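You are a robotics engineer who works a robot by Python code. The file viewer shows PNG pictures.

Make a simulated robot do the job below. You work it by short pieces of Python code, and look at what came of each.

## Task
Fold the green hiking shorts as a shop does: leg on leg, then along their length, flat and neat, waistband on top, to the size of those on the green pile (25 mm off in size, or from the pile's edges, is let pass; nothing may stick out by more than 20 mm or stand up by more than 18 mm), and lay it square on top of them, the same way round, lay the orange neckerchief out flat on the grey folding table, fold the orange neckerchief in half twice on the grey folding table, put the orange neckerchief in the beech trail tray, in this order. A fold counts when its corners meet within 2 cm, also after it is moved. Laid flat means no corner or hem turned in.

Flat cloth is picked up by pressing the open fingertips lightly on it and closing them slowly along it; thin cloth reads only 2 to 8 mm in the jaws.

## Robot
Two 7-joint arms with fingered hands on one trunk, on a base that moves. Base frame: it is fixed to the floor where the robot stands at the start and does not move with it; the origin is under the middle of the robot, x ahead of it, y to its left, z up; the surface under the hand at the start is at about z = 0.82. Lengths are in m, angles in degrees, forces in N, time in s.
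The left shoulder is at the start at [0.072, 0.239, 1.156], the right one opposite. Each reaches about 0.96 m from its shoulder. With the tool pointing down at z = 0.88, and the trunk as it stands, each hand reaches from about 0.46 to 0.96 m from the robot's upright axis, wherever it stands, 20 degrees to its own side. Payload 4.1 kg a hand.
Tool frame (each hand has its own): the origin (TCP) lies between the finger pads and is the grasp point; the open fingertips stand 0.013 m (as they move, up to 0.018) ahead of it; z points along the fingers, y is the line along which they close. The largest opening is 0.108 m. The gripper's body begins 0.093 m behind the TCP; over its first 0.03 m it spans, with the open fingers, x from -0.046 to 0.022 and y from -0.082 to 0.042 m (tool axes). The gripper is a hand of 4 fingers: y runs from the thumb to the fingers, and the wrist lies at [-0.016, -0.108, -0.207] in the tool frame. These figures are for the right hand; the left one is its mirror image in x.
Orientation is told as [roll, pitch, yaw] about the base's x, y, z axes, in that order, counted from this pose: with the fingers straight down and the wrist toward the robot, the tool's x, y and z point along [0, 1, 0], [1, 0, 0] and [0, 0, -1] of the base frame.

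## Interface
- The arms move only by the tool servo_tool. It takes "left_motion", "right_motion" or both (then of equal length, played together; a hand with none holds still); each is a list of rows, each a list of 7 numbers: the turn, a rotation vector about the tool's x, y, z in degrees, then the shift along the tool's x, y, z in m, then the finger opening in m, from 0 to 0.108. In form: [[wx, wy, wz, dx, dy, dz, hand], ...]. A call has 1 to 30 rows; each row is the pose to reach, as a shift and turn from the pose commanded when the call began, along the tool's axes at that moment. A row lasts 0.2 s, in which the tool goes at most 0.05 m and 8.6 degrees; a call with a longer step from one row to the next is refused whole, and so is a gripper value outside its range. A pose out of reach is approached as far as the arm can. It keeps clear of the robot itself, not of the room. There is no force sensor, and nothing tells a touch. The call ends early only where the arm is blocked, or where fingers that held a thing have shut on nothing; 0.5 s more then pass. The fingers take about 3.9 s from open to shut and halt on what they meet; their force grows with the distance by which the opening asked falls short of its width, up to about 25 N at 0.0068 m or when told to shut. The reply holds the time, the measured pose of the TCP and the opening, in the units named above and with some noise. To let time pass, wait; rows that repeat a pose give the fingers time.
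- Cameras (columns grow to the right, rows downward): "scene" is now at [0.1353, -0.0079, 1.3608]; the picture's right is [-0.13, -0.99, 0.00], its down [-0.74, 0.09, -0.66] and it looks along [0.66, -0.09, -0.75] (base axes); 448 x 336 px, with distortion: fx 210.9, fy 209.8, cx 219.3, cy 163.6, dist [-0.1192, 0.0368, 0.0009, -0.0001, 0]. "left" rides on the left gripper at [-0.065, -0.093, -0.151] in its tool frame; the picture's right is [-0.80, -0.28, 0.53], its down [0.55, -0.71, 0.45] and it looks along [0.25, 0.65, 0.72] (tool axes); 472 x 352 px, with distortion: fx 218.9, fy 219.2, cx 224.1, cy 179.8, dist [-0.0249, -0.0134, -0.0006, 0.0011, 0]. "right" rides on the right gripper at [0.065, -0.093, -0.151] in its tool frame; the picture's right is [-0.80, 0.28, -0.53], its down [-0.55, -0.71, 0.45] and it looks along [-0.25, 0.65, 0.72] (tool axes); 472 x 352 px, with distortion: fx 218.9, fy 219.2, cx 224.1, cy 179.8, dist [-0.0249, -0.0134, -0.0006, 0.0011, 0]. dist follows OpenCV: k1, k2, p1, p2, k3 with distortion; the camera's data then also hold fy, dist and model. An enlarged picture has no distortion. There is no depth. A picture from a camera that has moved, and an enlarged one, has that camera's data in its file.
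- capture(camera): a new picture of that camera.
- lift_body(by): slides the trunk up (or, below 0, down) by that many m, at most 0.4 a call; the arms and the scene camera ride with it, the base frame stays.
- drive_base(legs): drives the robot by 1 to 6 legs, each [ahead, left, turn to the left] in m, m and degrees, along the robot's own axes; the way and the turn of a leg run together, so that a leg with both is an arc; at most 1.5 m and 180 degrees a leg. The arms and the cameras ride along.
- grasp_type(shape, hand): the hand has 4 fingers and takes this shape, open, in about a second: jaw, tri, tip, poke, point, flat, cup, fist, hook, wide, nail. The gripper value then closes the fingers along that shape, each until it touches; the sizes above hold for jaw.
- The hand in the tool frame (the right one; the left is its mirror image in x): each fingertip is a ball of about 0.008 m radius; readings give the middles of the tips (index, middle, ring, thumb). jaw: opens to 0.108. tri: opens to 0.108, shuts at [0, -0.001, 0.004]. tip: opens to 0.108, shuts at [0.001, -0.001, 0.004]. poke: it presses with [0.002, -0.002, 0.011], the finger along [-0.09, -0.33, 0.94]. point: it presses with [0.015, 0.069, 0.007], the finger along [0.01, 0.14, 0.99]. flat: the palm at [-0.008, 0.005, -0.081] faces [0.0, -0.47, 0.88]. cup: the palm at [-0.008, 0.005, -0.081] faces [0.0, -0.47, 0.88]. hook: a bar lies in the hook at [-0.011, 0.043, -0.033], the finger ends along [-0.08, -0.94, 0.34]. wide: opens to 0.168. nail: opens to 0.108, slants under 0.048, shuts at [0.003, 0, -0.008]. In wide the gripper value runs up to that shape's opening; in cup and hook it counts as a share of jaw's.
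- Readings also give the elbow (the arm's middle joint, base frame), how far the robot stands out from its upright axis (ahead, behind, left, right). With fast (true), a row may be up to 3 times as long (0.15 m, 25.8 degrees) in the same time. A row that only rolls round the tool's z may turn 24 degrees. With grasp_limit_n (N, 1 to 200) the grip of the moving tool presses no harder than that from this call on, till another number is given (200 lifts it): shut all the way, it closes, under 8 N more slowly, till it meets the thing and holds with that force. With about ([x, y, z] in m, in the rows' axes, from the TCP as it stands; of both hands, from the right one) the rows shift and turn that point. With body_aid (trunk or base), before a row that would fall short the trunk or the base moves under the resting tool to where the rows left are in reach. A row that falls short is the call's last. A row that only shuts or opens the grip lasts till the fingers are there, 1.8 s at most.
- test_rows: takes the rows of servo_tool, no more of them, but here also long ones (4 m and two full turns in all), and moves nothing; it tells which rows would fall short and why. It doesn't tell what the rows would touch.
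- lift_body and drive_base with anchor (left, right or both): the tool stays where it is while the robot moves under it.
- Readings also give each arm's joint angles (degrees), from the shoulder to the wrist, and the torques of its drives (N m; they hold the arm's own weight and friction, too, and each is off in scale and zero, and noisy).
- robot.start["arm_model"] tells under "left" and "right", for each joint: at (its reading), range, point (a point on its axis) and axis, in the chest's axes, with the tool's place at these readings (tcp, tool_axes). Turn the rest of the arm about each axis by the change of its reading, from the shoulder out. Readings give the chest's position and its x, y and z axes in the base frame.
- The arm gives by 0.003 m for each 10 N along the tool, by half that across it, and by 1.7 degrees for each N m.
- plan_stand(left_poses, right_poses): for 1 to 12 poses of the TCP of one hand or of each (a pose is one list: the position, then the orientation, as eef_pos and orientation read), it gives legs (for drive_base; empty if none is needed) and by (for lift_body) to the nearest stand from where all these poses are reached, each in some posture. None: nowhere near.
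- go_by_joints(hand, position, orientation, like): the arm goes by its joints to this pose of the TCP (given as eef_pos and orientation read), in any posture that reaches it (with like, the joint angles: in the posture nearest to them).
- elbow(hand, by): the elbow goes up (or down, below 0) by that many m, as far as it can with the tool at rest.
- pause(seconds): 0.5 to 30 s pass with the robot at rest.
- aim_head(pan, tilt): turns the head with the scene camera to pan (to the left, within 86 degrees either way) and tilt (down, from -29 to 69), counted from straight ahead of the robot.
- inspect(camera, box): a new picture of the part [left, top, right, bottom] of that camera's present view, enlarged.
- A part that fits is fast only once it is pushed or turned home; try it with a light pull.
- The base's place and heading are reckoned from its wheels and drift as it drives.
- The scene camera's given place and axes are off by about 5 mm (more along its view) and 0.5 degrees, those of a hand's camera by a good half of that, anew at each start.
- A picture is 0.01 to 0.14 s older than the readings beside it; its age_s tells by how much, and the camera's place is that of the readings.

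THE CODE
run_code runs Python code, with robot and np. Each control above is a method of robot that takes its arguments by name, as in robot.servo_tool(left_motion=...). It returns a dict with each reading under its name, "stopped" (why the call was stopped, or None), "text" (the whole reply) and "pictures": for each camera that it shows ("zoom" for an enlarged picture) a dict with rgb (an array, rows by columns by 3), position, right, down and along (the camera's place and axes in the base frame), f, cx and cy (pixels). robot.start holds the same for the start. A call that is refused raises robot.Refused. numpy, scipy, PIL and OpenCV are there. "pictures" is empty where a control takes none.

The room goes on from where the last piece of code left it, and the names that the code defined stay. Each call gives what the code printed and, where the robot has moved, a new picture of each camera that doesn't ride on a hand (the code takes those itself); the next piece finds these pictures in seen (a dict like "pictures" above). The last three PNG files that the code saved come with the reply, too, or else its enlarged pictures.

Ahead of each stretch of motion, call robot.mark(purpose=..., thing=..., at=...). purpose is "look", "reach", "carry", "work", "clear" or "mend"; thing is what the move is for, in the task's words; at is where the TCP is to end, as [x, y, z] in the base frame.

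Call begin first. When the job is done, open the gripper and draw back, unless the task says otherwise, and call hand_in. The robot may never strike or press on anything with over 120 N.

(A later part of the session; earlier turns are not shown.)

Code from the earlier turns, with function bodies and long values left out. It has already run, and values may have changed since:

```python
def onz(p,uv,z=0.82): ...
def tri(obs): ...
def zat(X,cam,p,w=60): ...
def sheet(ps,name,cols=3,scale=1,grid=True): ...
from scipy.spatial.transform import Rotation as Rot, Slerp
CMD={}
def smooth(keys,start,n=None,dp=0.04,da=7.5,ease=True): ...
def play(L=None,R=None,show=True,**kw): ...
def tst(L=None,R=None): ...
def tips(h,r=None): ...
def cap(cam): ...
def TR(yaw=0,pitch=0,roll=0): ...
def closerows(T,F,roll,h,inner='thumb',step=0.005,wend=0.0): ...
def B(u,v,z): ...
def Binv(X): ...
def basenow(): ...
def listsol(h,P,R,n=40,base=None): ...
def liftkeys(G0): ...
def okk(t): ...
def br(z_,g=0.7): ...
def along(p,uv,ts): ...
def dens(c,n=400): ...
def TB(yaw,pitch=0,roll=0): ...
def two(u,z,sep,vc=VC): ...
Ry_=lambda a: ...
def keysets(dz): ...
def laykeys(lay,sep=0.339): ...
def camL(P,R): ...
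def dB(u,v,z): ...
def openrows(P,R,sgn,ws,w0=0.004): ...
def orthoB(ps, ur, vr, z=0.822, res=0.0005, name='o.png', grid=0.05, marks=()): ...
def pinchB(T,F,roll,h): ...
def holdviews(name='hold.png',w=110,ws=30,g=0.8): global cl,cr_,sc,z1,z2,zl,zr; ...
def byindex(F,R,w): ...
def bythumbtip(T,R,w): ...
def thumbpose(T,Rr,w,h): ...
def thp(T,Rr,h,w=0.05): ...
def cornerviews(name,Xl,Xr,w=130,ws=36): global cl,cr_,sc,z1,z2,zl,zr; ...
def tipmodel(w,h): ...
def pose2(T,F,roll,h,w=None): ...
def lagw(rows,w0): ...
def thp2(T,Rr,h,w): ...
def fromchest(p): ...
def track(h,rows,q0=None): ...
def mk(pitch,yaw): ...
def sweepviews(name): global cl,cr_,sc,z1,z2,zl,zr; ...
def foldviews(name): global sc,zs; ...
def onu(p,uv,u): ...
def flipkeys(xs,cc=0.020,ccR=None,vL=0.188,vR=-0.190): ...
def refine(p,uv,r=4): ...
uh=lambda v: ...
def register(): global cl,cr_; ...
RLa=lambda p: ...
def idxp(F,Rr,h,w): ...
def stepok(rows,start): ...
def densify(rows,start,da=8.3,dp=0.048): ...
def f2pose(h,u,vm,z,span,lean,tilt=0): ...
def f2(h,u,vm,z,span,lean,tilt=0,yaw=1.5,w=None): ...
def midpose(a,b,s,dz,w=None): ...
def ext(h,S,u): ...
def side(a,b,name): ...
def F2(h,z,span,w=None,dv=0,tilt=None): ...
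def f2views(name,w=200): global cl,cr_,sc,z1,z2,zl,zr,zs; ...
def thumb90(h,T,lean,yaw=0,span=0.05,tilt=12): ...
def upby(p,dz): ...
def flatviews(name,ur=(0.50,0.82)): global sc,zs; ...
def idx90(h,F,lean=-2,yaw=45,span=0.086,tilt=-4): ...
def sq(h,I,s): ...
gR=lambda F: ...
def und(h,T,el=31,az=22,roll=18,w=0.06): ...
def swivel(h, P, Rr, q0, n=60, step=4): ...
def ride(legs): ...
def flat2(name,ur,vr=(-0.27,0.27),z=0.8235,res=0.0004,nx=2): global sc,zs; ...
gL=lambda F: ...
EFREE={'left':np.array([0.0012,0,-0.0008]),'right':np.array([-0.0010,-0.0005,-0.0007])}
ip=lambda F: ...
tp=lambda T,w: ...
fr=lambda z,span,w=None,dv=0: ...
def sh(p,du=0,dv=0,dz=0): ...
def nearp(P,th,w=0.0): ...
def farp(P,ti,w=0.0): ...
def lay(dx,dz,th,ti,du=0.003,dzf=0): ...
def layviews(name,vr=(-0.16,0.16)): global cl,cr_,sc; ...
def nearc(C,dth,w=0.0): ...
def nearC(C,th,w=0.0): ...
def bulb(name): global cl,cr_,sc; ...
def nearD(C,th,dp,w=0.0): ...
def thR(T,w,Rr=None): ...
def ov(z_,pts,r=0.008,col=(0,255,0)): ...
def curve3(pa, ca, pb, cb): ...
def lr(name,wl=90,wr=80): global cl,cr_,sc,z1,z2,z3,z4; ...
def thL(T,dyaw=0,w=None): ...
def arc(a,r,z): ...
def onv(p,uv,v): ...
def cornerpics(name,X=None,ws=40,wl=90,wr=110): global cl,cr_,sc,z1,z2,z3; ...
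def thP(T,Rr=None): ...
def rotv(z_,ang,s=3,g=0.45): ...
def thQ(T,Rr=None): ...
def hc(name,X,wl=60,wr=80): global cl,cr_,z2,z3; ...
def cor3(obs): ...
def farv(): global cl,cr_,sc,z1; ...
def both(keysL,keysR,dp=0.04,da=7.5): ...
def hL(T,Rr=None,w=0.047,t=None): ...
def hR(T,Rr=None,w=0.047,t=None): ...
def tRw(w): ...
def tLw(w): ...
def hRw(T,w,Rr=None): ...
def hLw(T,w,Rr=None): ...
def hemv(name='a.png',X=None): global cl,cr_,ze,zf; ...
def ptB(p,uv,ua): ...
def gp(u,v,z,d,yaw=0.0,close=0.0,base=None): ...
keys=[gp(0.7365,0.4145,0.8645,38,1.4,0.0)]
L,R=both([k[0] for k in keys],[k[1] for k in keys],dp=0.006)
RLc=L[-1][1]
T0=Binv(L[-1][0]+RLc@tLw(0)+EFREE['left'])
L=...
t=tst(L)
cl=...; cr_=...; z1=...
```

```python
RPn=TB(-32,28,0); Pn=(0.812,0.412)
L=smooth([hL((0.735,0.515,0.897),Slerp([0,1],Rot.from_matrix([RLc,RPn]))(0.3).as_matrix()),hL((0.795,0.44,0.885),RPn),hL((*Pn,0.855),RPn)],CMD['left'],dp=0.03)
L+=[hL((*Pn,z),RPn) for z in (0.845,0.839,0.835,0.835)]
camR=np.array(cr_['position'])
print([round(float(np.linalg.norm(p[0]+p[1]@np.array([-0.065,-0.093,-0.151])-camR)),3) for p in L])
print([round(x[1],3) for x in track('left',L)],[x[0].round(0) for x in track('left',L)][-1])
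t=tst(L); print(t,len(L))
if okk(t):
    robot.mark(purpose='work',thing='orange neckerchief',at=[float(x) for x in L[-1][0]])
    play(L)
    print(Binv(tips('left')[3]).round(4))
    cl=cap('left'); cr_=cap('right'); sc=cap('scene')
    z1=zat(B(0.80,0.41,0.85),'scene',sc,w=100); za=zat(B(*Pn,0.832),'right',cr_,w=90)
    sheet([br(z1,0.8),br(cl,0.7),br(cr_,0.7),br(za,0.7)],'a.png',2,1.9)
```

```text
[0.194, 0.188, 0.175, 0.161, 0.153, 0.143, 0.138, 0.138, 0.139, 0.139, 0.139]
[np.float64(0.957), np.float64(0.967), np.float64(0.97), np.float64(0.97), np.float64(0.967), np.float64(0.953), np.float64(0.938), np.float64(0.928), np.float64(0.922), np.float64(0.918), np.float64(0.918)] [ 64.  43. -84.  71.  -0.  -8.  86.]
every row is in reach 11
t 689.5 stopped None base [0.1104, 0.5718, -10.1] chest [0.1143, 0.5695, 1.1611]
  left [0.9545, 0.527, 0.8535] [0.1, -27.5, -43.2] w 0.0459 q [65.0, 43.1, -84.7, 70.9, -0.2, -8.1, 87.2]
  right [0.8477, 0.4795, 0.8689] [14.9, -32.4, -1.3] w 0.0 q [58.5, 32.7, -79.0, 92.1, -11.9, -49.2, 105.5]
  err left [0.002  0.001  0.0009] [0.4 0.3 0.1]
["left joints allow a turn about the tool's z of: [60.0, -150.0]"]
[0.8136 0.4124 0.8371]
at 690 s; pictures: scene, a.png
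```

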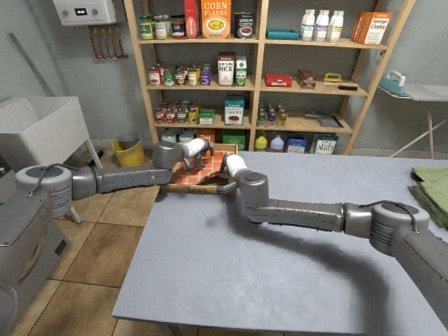

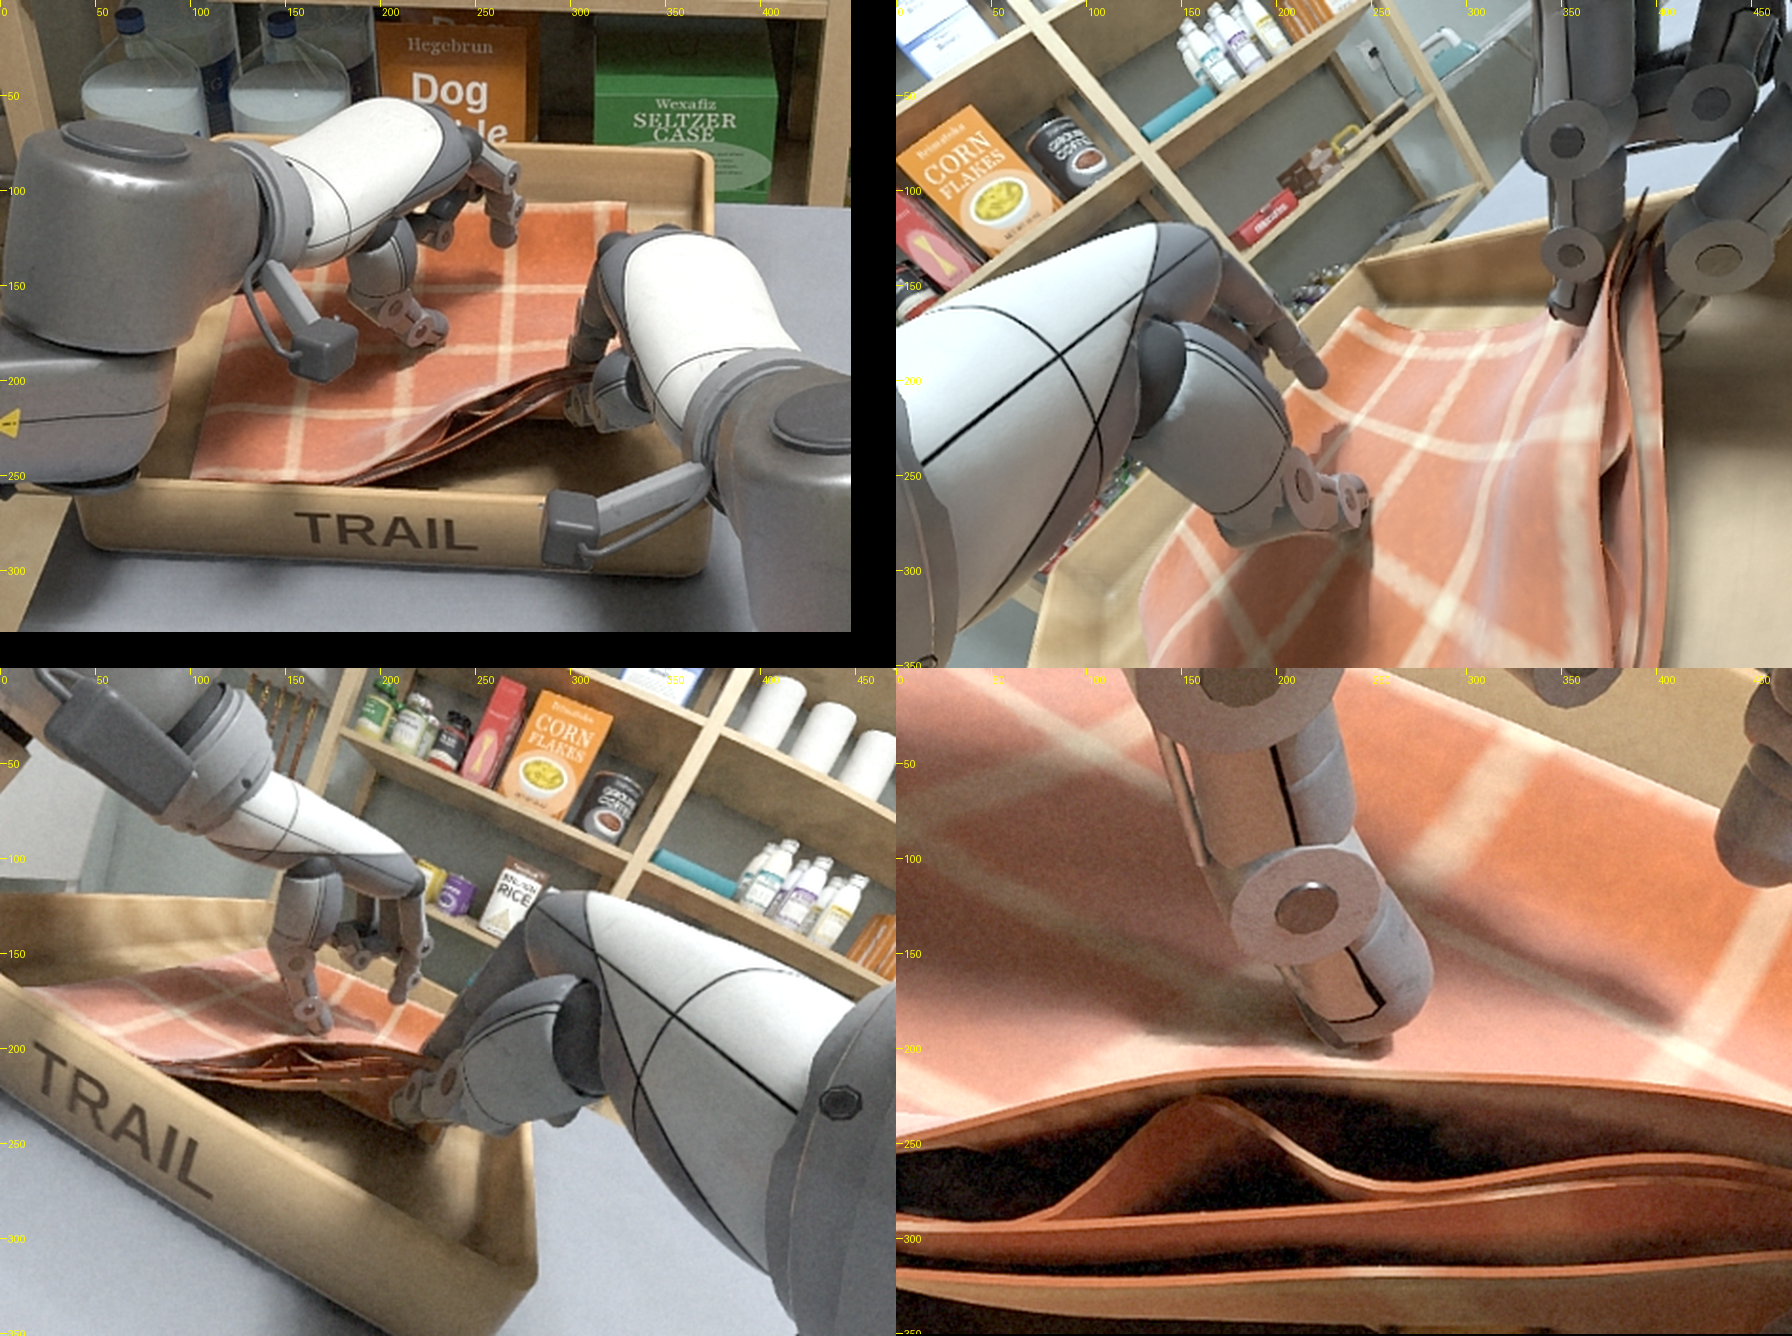

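```python
RRc=CMD['right'][1]; T1=Binv(CMD['right'][0]+RRc@tRw(0)+EFREE['right']); print(T1.round(4))
robot.mark(purpose='clear',thing='orange neckerchief',at=[float(x) for x in hR(tuple(T1+np.array([-0.018,-0.038,0.015])),RRc)[0]])
R=[hRw(tuple(T1),w,RRc) for w in (0.0055,0.011,0.0165)]
R+=[hRw(tuple(T1+np.array(d)),w,RRc) for d,w in (((-0.002,-0.002,-0.001),0.022),((-0.005,-0.008,-0.001),0.0275),((-0.008,-0.015,0.001),0.033),((-0.011,-0.022,0.003),0.0385),((-0.014,-0.029,0.006),0.044),((-0.016,-0.034,0.010),0.047),((-0.018,-0.038,0.015),0.047))]
t=tst(None,R); print(t)
if okk(t):
    play(None,R)
    cl=cap('left'); cr_=cap('right'); sc=cap('scene')
    z1=zat(B(0.80,0.41,0.85),'scene',sc,w=100); za=zat(B(0.71,0.32,0.832),'left',cl,w=120)
    sheet([br(z1,0.8),br(cl,0.7),br(cr_,0.7),br(za,0.7)],'a.png',2,1.9)
```

```text
[0.7336 0.3299 0.863 ]
every row is in reach
t 692.0 stopped None base [0.1104, 0.5718, -10.1] chest [0.1141, 0.5692, 1.1612]
  left [0.9546, 0.5265, 0.8544] [0.2, -27.6, -43.3] w 0.0462 q [65.1, 43.1, -84.7, 70.8, -0.2, -8.1, 87.2]
  right [0.8427, 0.4486, 0.8971] [15.0, -32.5, -1.4] w 0.0446 q [60.3, 38.3, -79.0, 97.2, -8.9, -49.0, 105.2]
  err right [-0.0013 -0.0007 -0.0012] [-0.2  0.5 -0. ]
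["right joints allow a turn about the tool's z of: [130.0, -340.0]"]
at 692 s; pictures: scene, a.png
```

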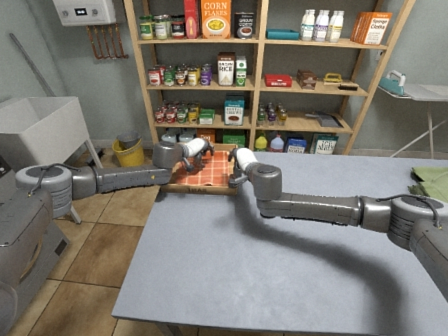

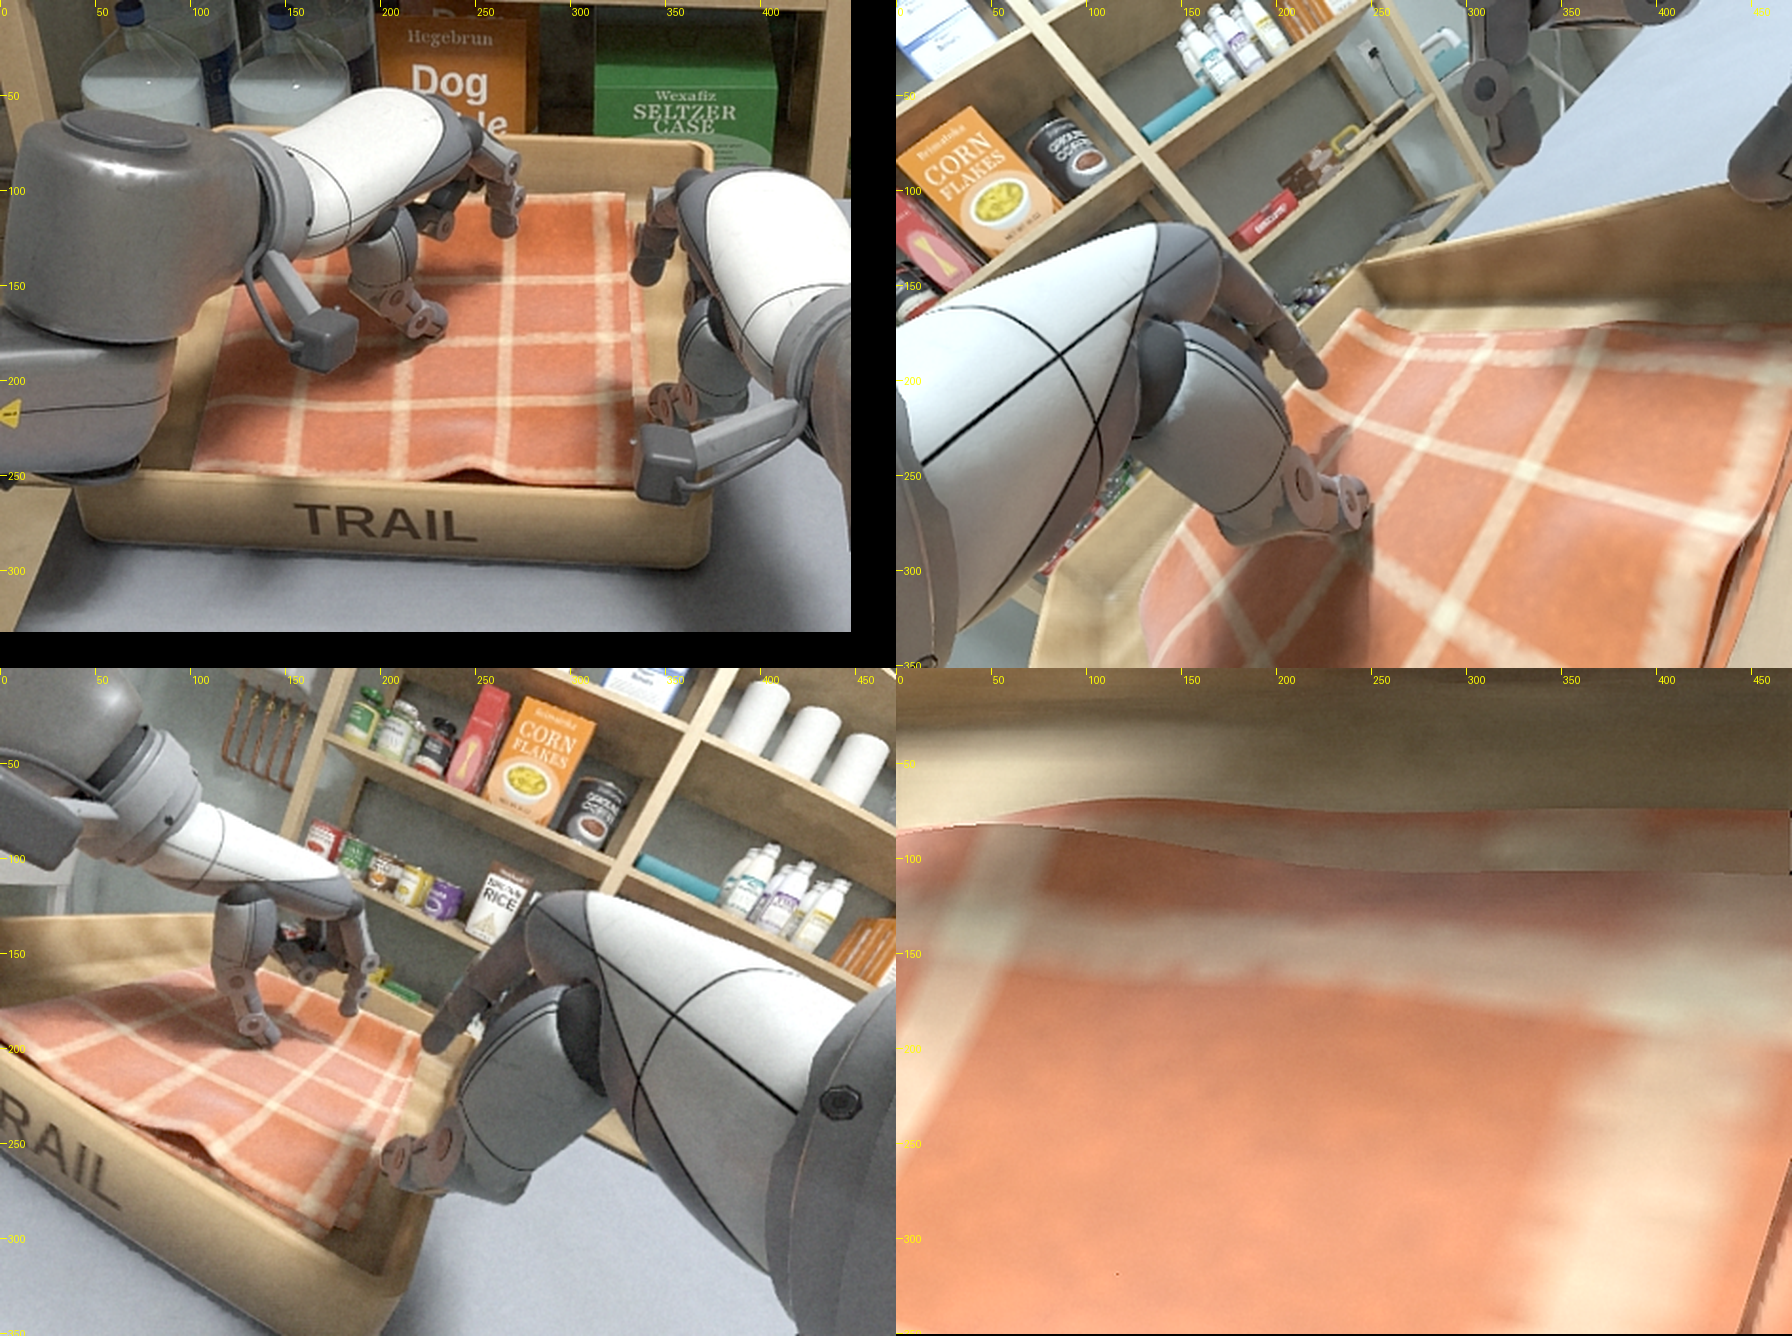

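```python
zk=zat(B(0.71,0.312,0.83),'right',cr_,w=70)
zm=zat(B(0.70,0.38,0.832),'right',cr_,w=110)
sheet([br(zk,0.6),br(zm,0.6)],'a.png',2,2.0)
```

```text
at 692 s; pictures: a.png
```

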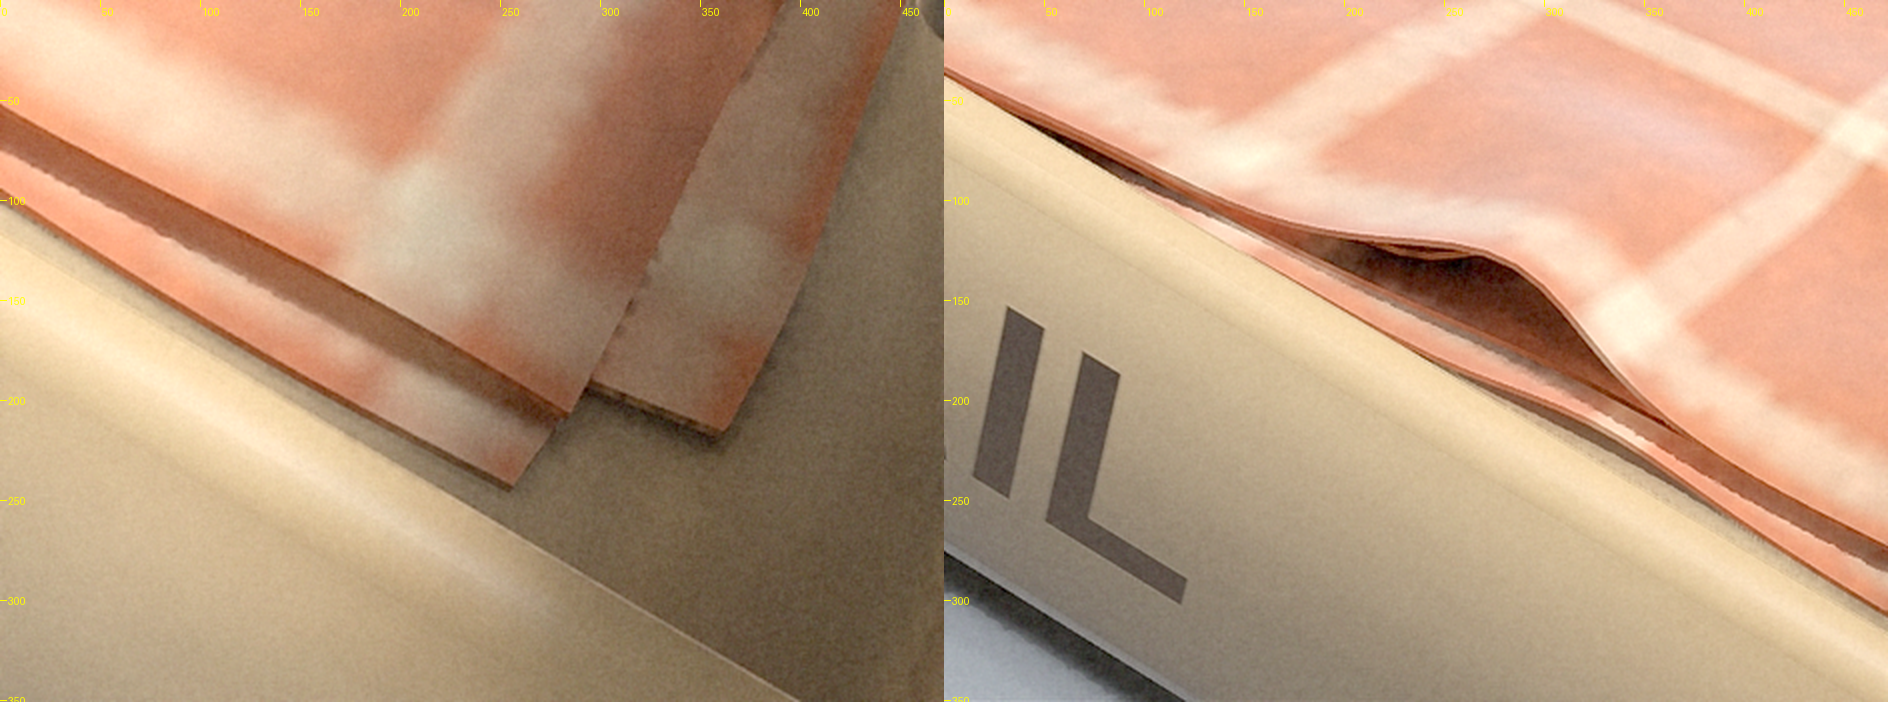

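```python
C={k:Binv(onz(zk,np.array(p,float),z)) for k,p,z in(('TL',(256,244),0.827),('TR',(285,206),0.831),('LL',(361,216),0.8285))}
print({k:v.round(4) for k,v in C.items()},{a+b:round(float(np.linalg.norm(C[a]-C[b])),4) for a in C for b in C if a<b})
eL=hL((0.60,0.56,1.0),TB(-15,28,0),w=0.108); eR=hR((0.58,0.17,1.0),TB(12,28,0),w=0.108)
robot.mark(purpose='clear',thing='orange neckerchief',at=[float(x) for x in eL[0]])
L0=[upby(CMD['left'],0.006),upby(CMD['left'],0.018)]; R0=[upby(CMD['right'],0.004),upby(CMD['right'],0.014)]
kL=[hL((0.785,0.43,0.915),RPn,w=0.06),hL((0.69,0.50,0.975),TB(-23,28,0),w=0.085),eL]
kR=[hR((0.70,0.275,0.93),RRc,w=0.06),hR((0.64,0.22,0.98),Slerp([0,1],Rot.from_matrix([RRc,eR[1]]))(0.55).as_matrix(),w=0.085),eR]
L=L0+smooth(kL,L0[-1],n=13); R=R0+smooth(kR,R0[-1],n=13)
t=tst(L,R); print(t)
if okk(t):
    play(L,R)
    flat2('b.png',(0.64,0.98),(0.245,0.585),z=0.831,res=0.00035,nx=1)
    z1=zat(B(0.80,0.41,0.85),'scene',sc,w=100); z7=zat(B(0.66,-0.52,0.84),'scene',sc,w=100)
    cr_=cap('right'); cl=cap('left')
    sheet([br(z1,0.9),br(z7,0.8),br(cl,0.8),br(cr_,0.8)],'a.png',2,1.9)
```

```text
{'TL': array([0.7056, 0.3058, 0.827 ]), 'TR': array([0.709 , 0.3049, 0.831 ]), 'LL': array([0.716 , 0.2959, 0.8285])} {'TLTR': 0.0053, 'LLTL': 0.0144, 'LLTR': 0.0117}
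every row is in reach
t 695.7 stopped None base [0.1104, 0.5718, -10.1] chest [0.1137, 0.5698, 1.1627]
  left [0.7804, 0.7184, 1.0165] [-0.2, -27.8, -26.1] w 0.1013 q [73.8, 87.8, -93.1, 129.2, 1.7, -37.1, 99.9]
  right [0.6887, 0.3579, 1.0173] [0.1, -27.8, 0.5] w 0.104 q [70.5, 61.1, -81.1, 137.8, 10.0, -78.0, 95.8]
  err left [ 0.0016 -0.0001 -0.0011] [-0.1  0.3  0.1]
  err right [-0.0002 -0.0002 -0.0002] [ 0.1  0.2 -0.2]
["left joints allow a turn about the tool's z of: [360.0, -100.0]", "right joints allow a turn about the tool's z of: [70.0, -90.0]"]
at 701 s; pictures: scene, b.png, a.png
```

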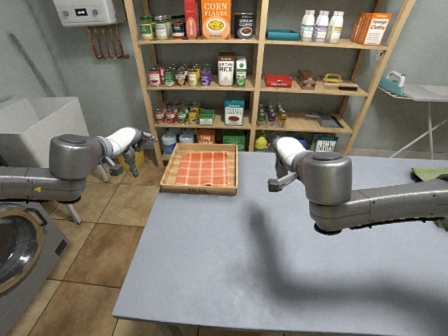

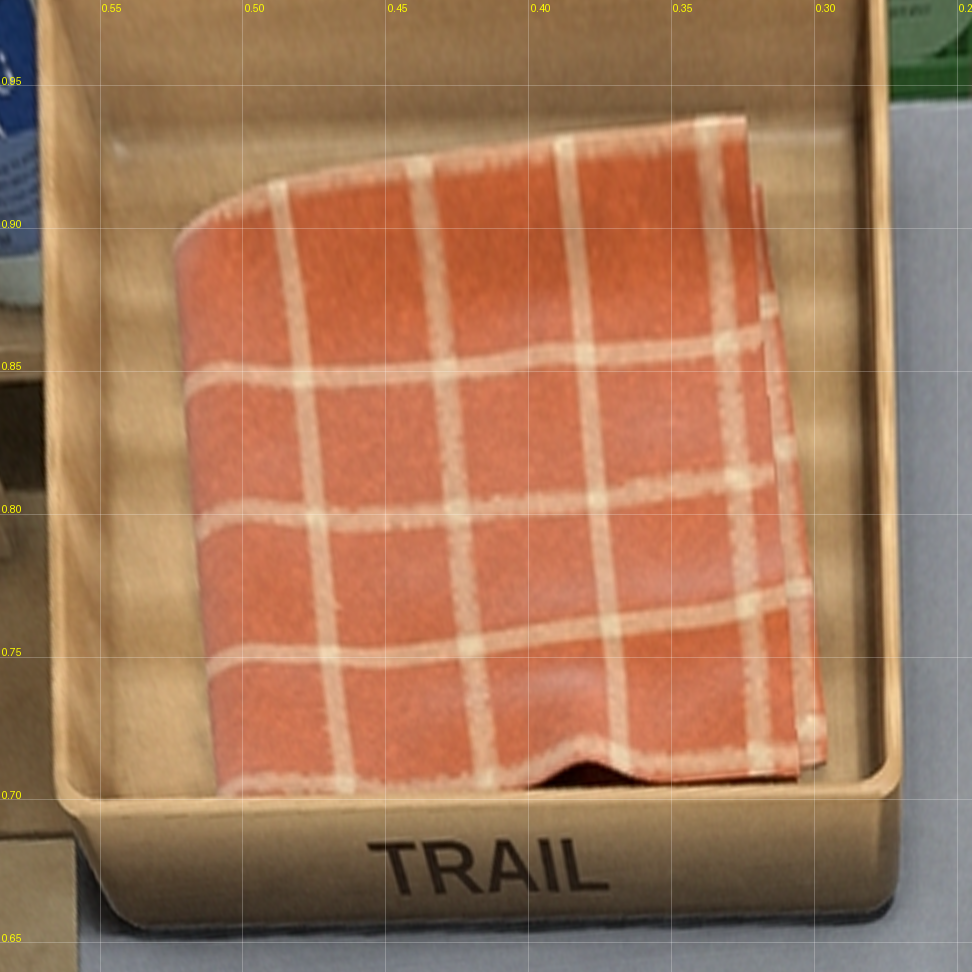

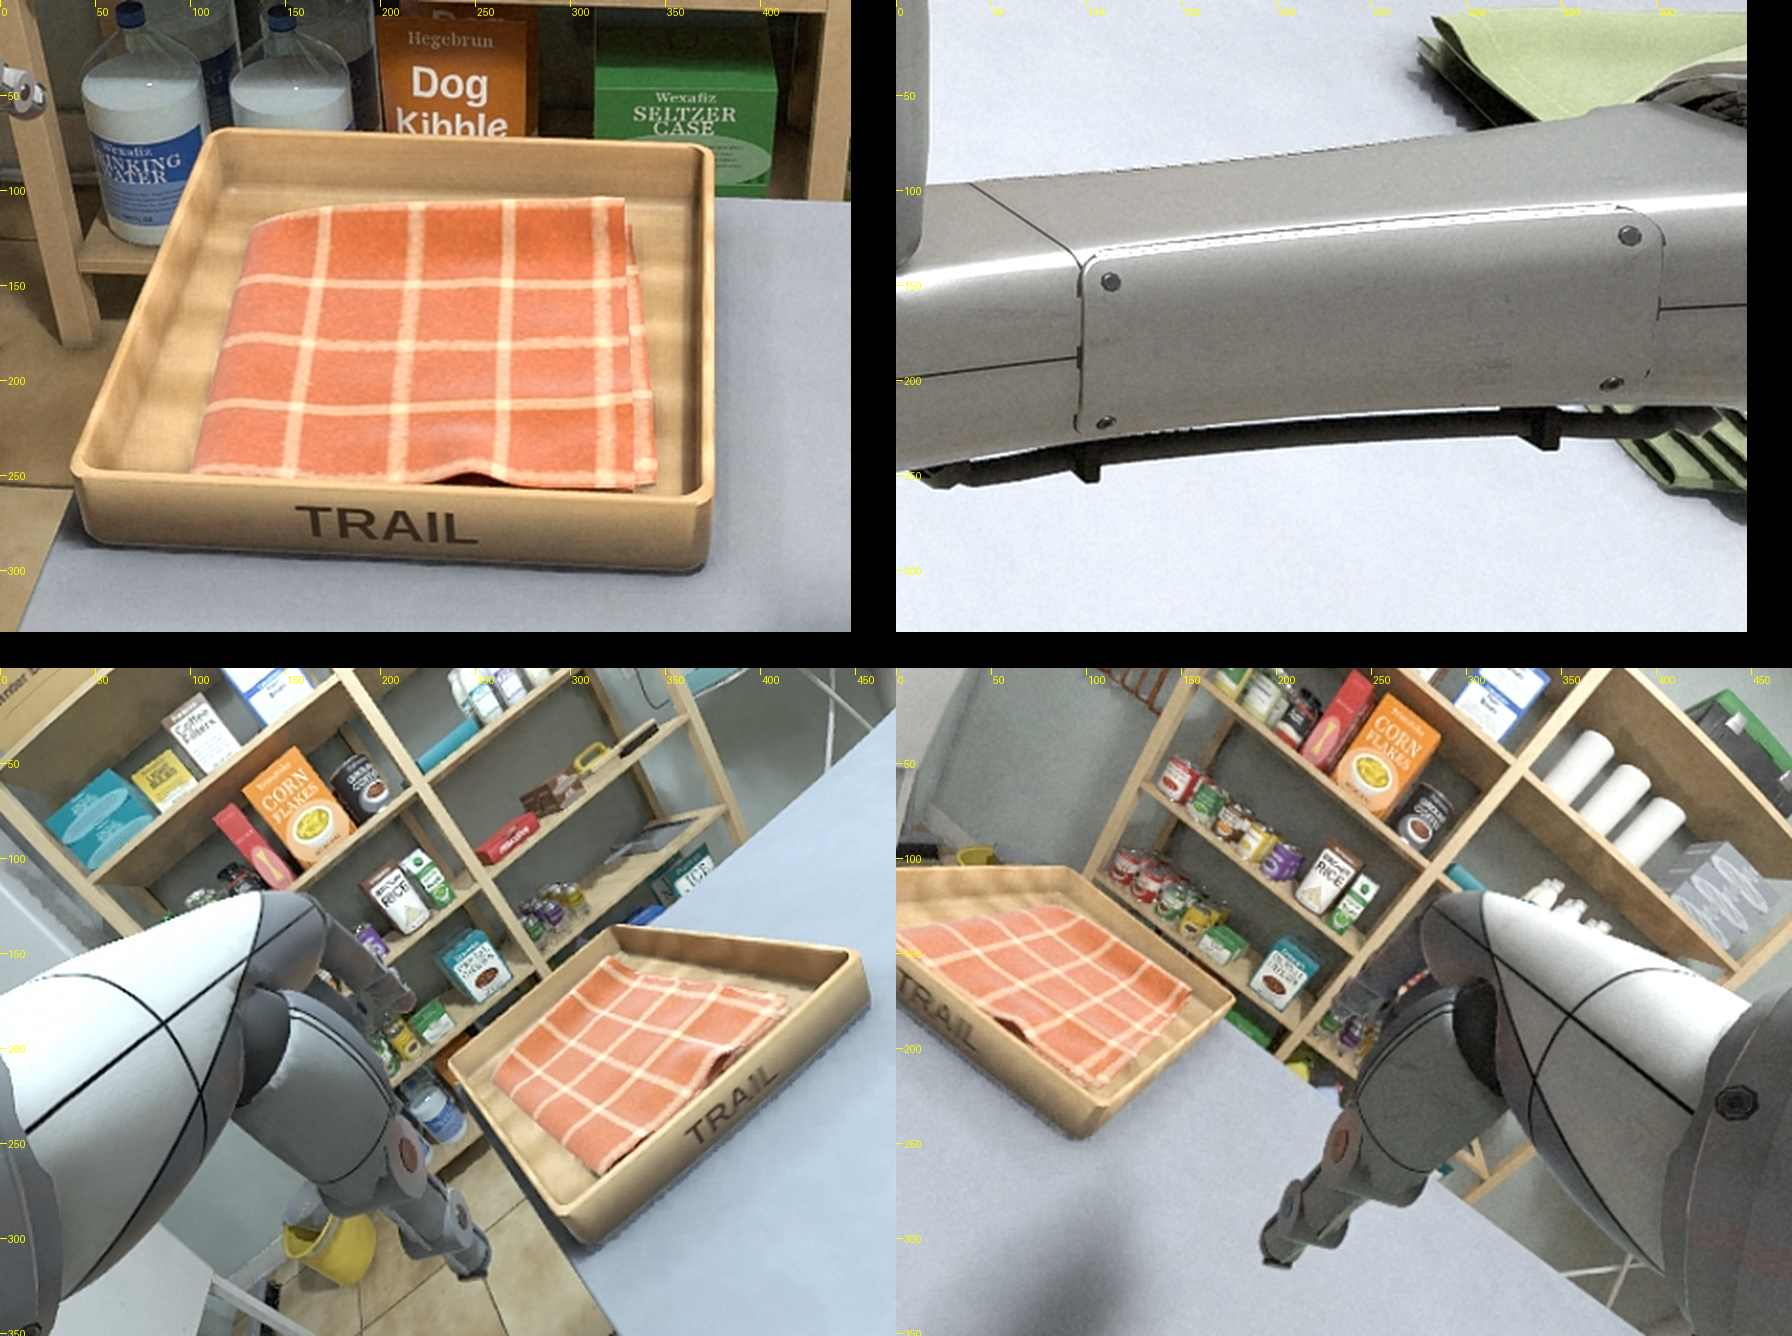

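```python
zk2=zat(B(0.72,0.312,0.83),'right',cr_,w=60); zk3=zat(B(0.715,0.33,0.83),'left',cl,w=70); zk4=zat(B(0.72,0.315,0.83),'scene',sc,w=24); zk5=zat(B(0.88,0.32,0.835),'right',cr_,w=60)
sheet([br(z,0.8) for z in (zk2,zk3,zk4,zk5)],'a.png',2,1.9)
```

```text
at 706 s; pictures: a.png
```

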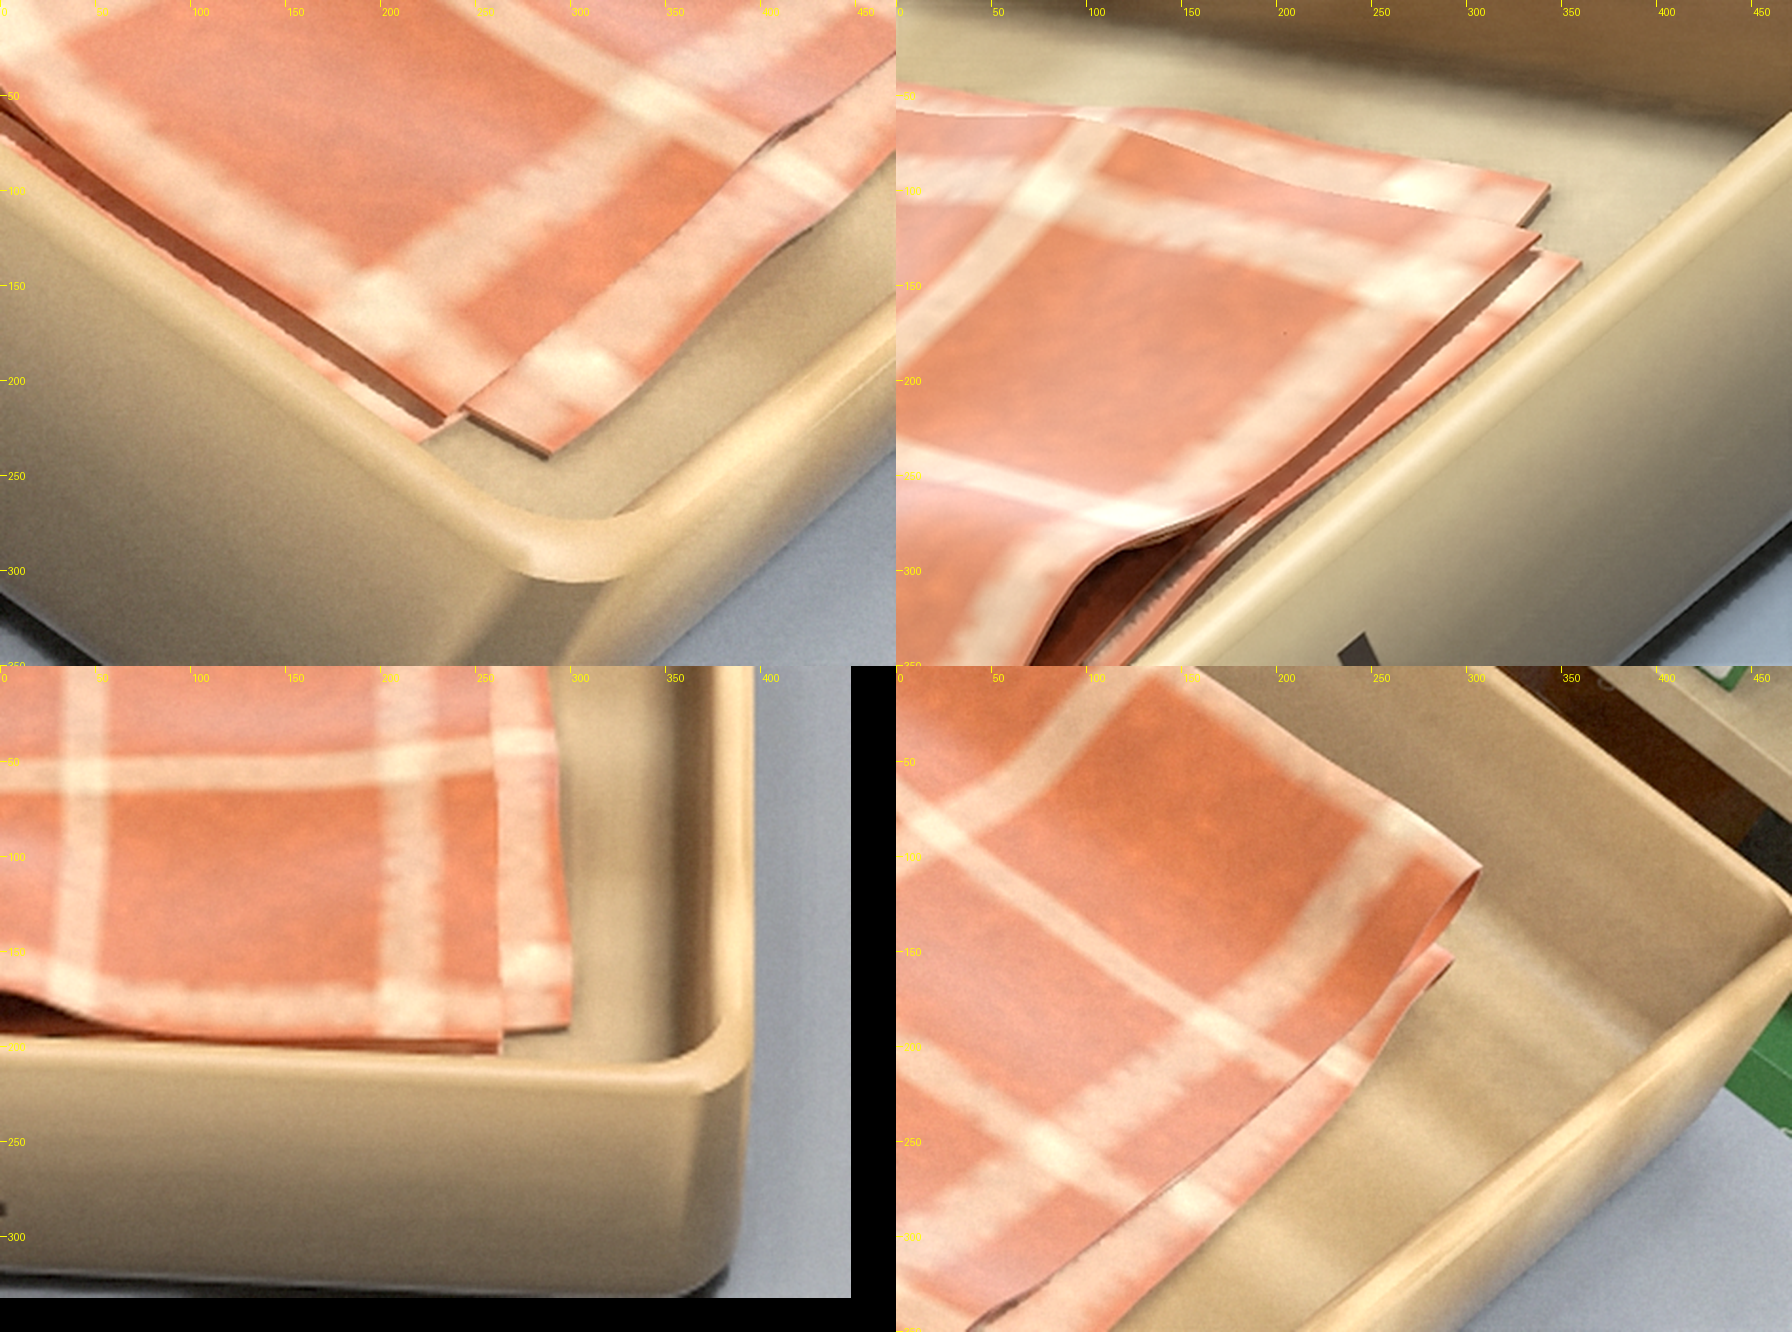

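Request:
hand_in()

```text
Handed in.
```

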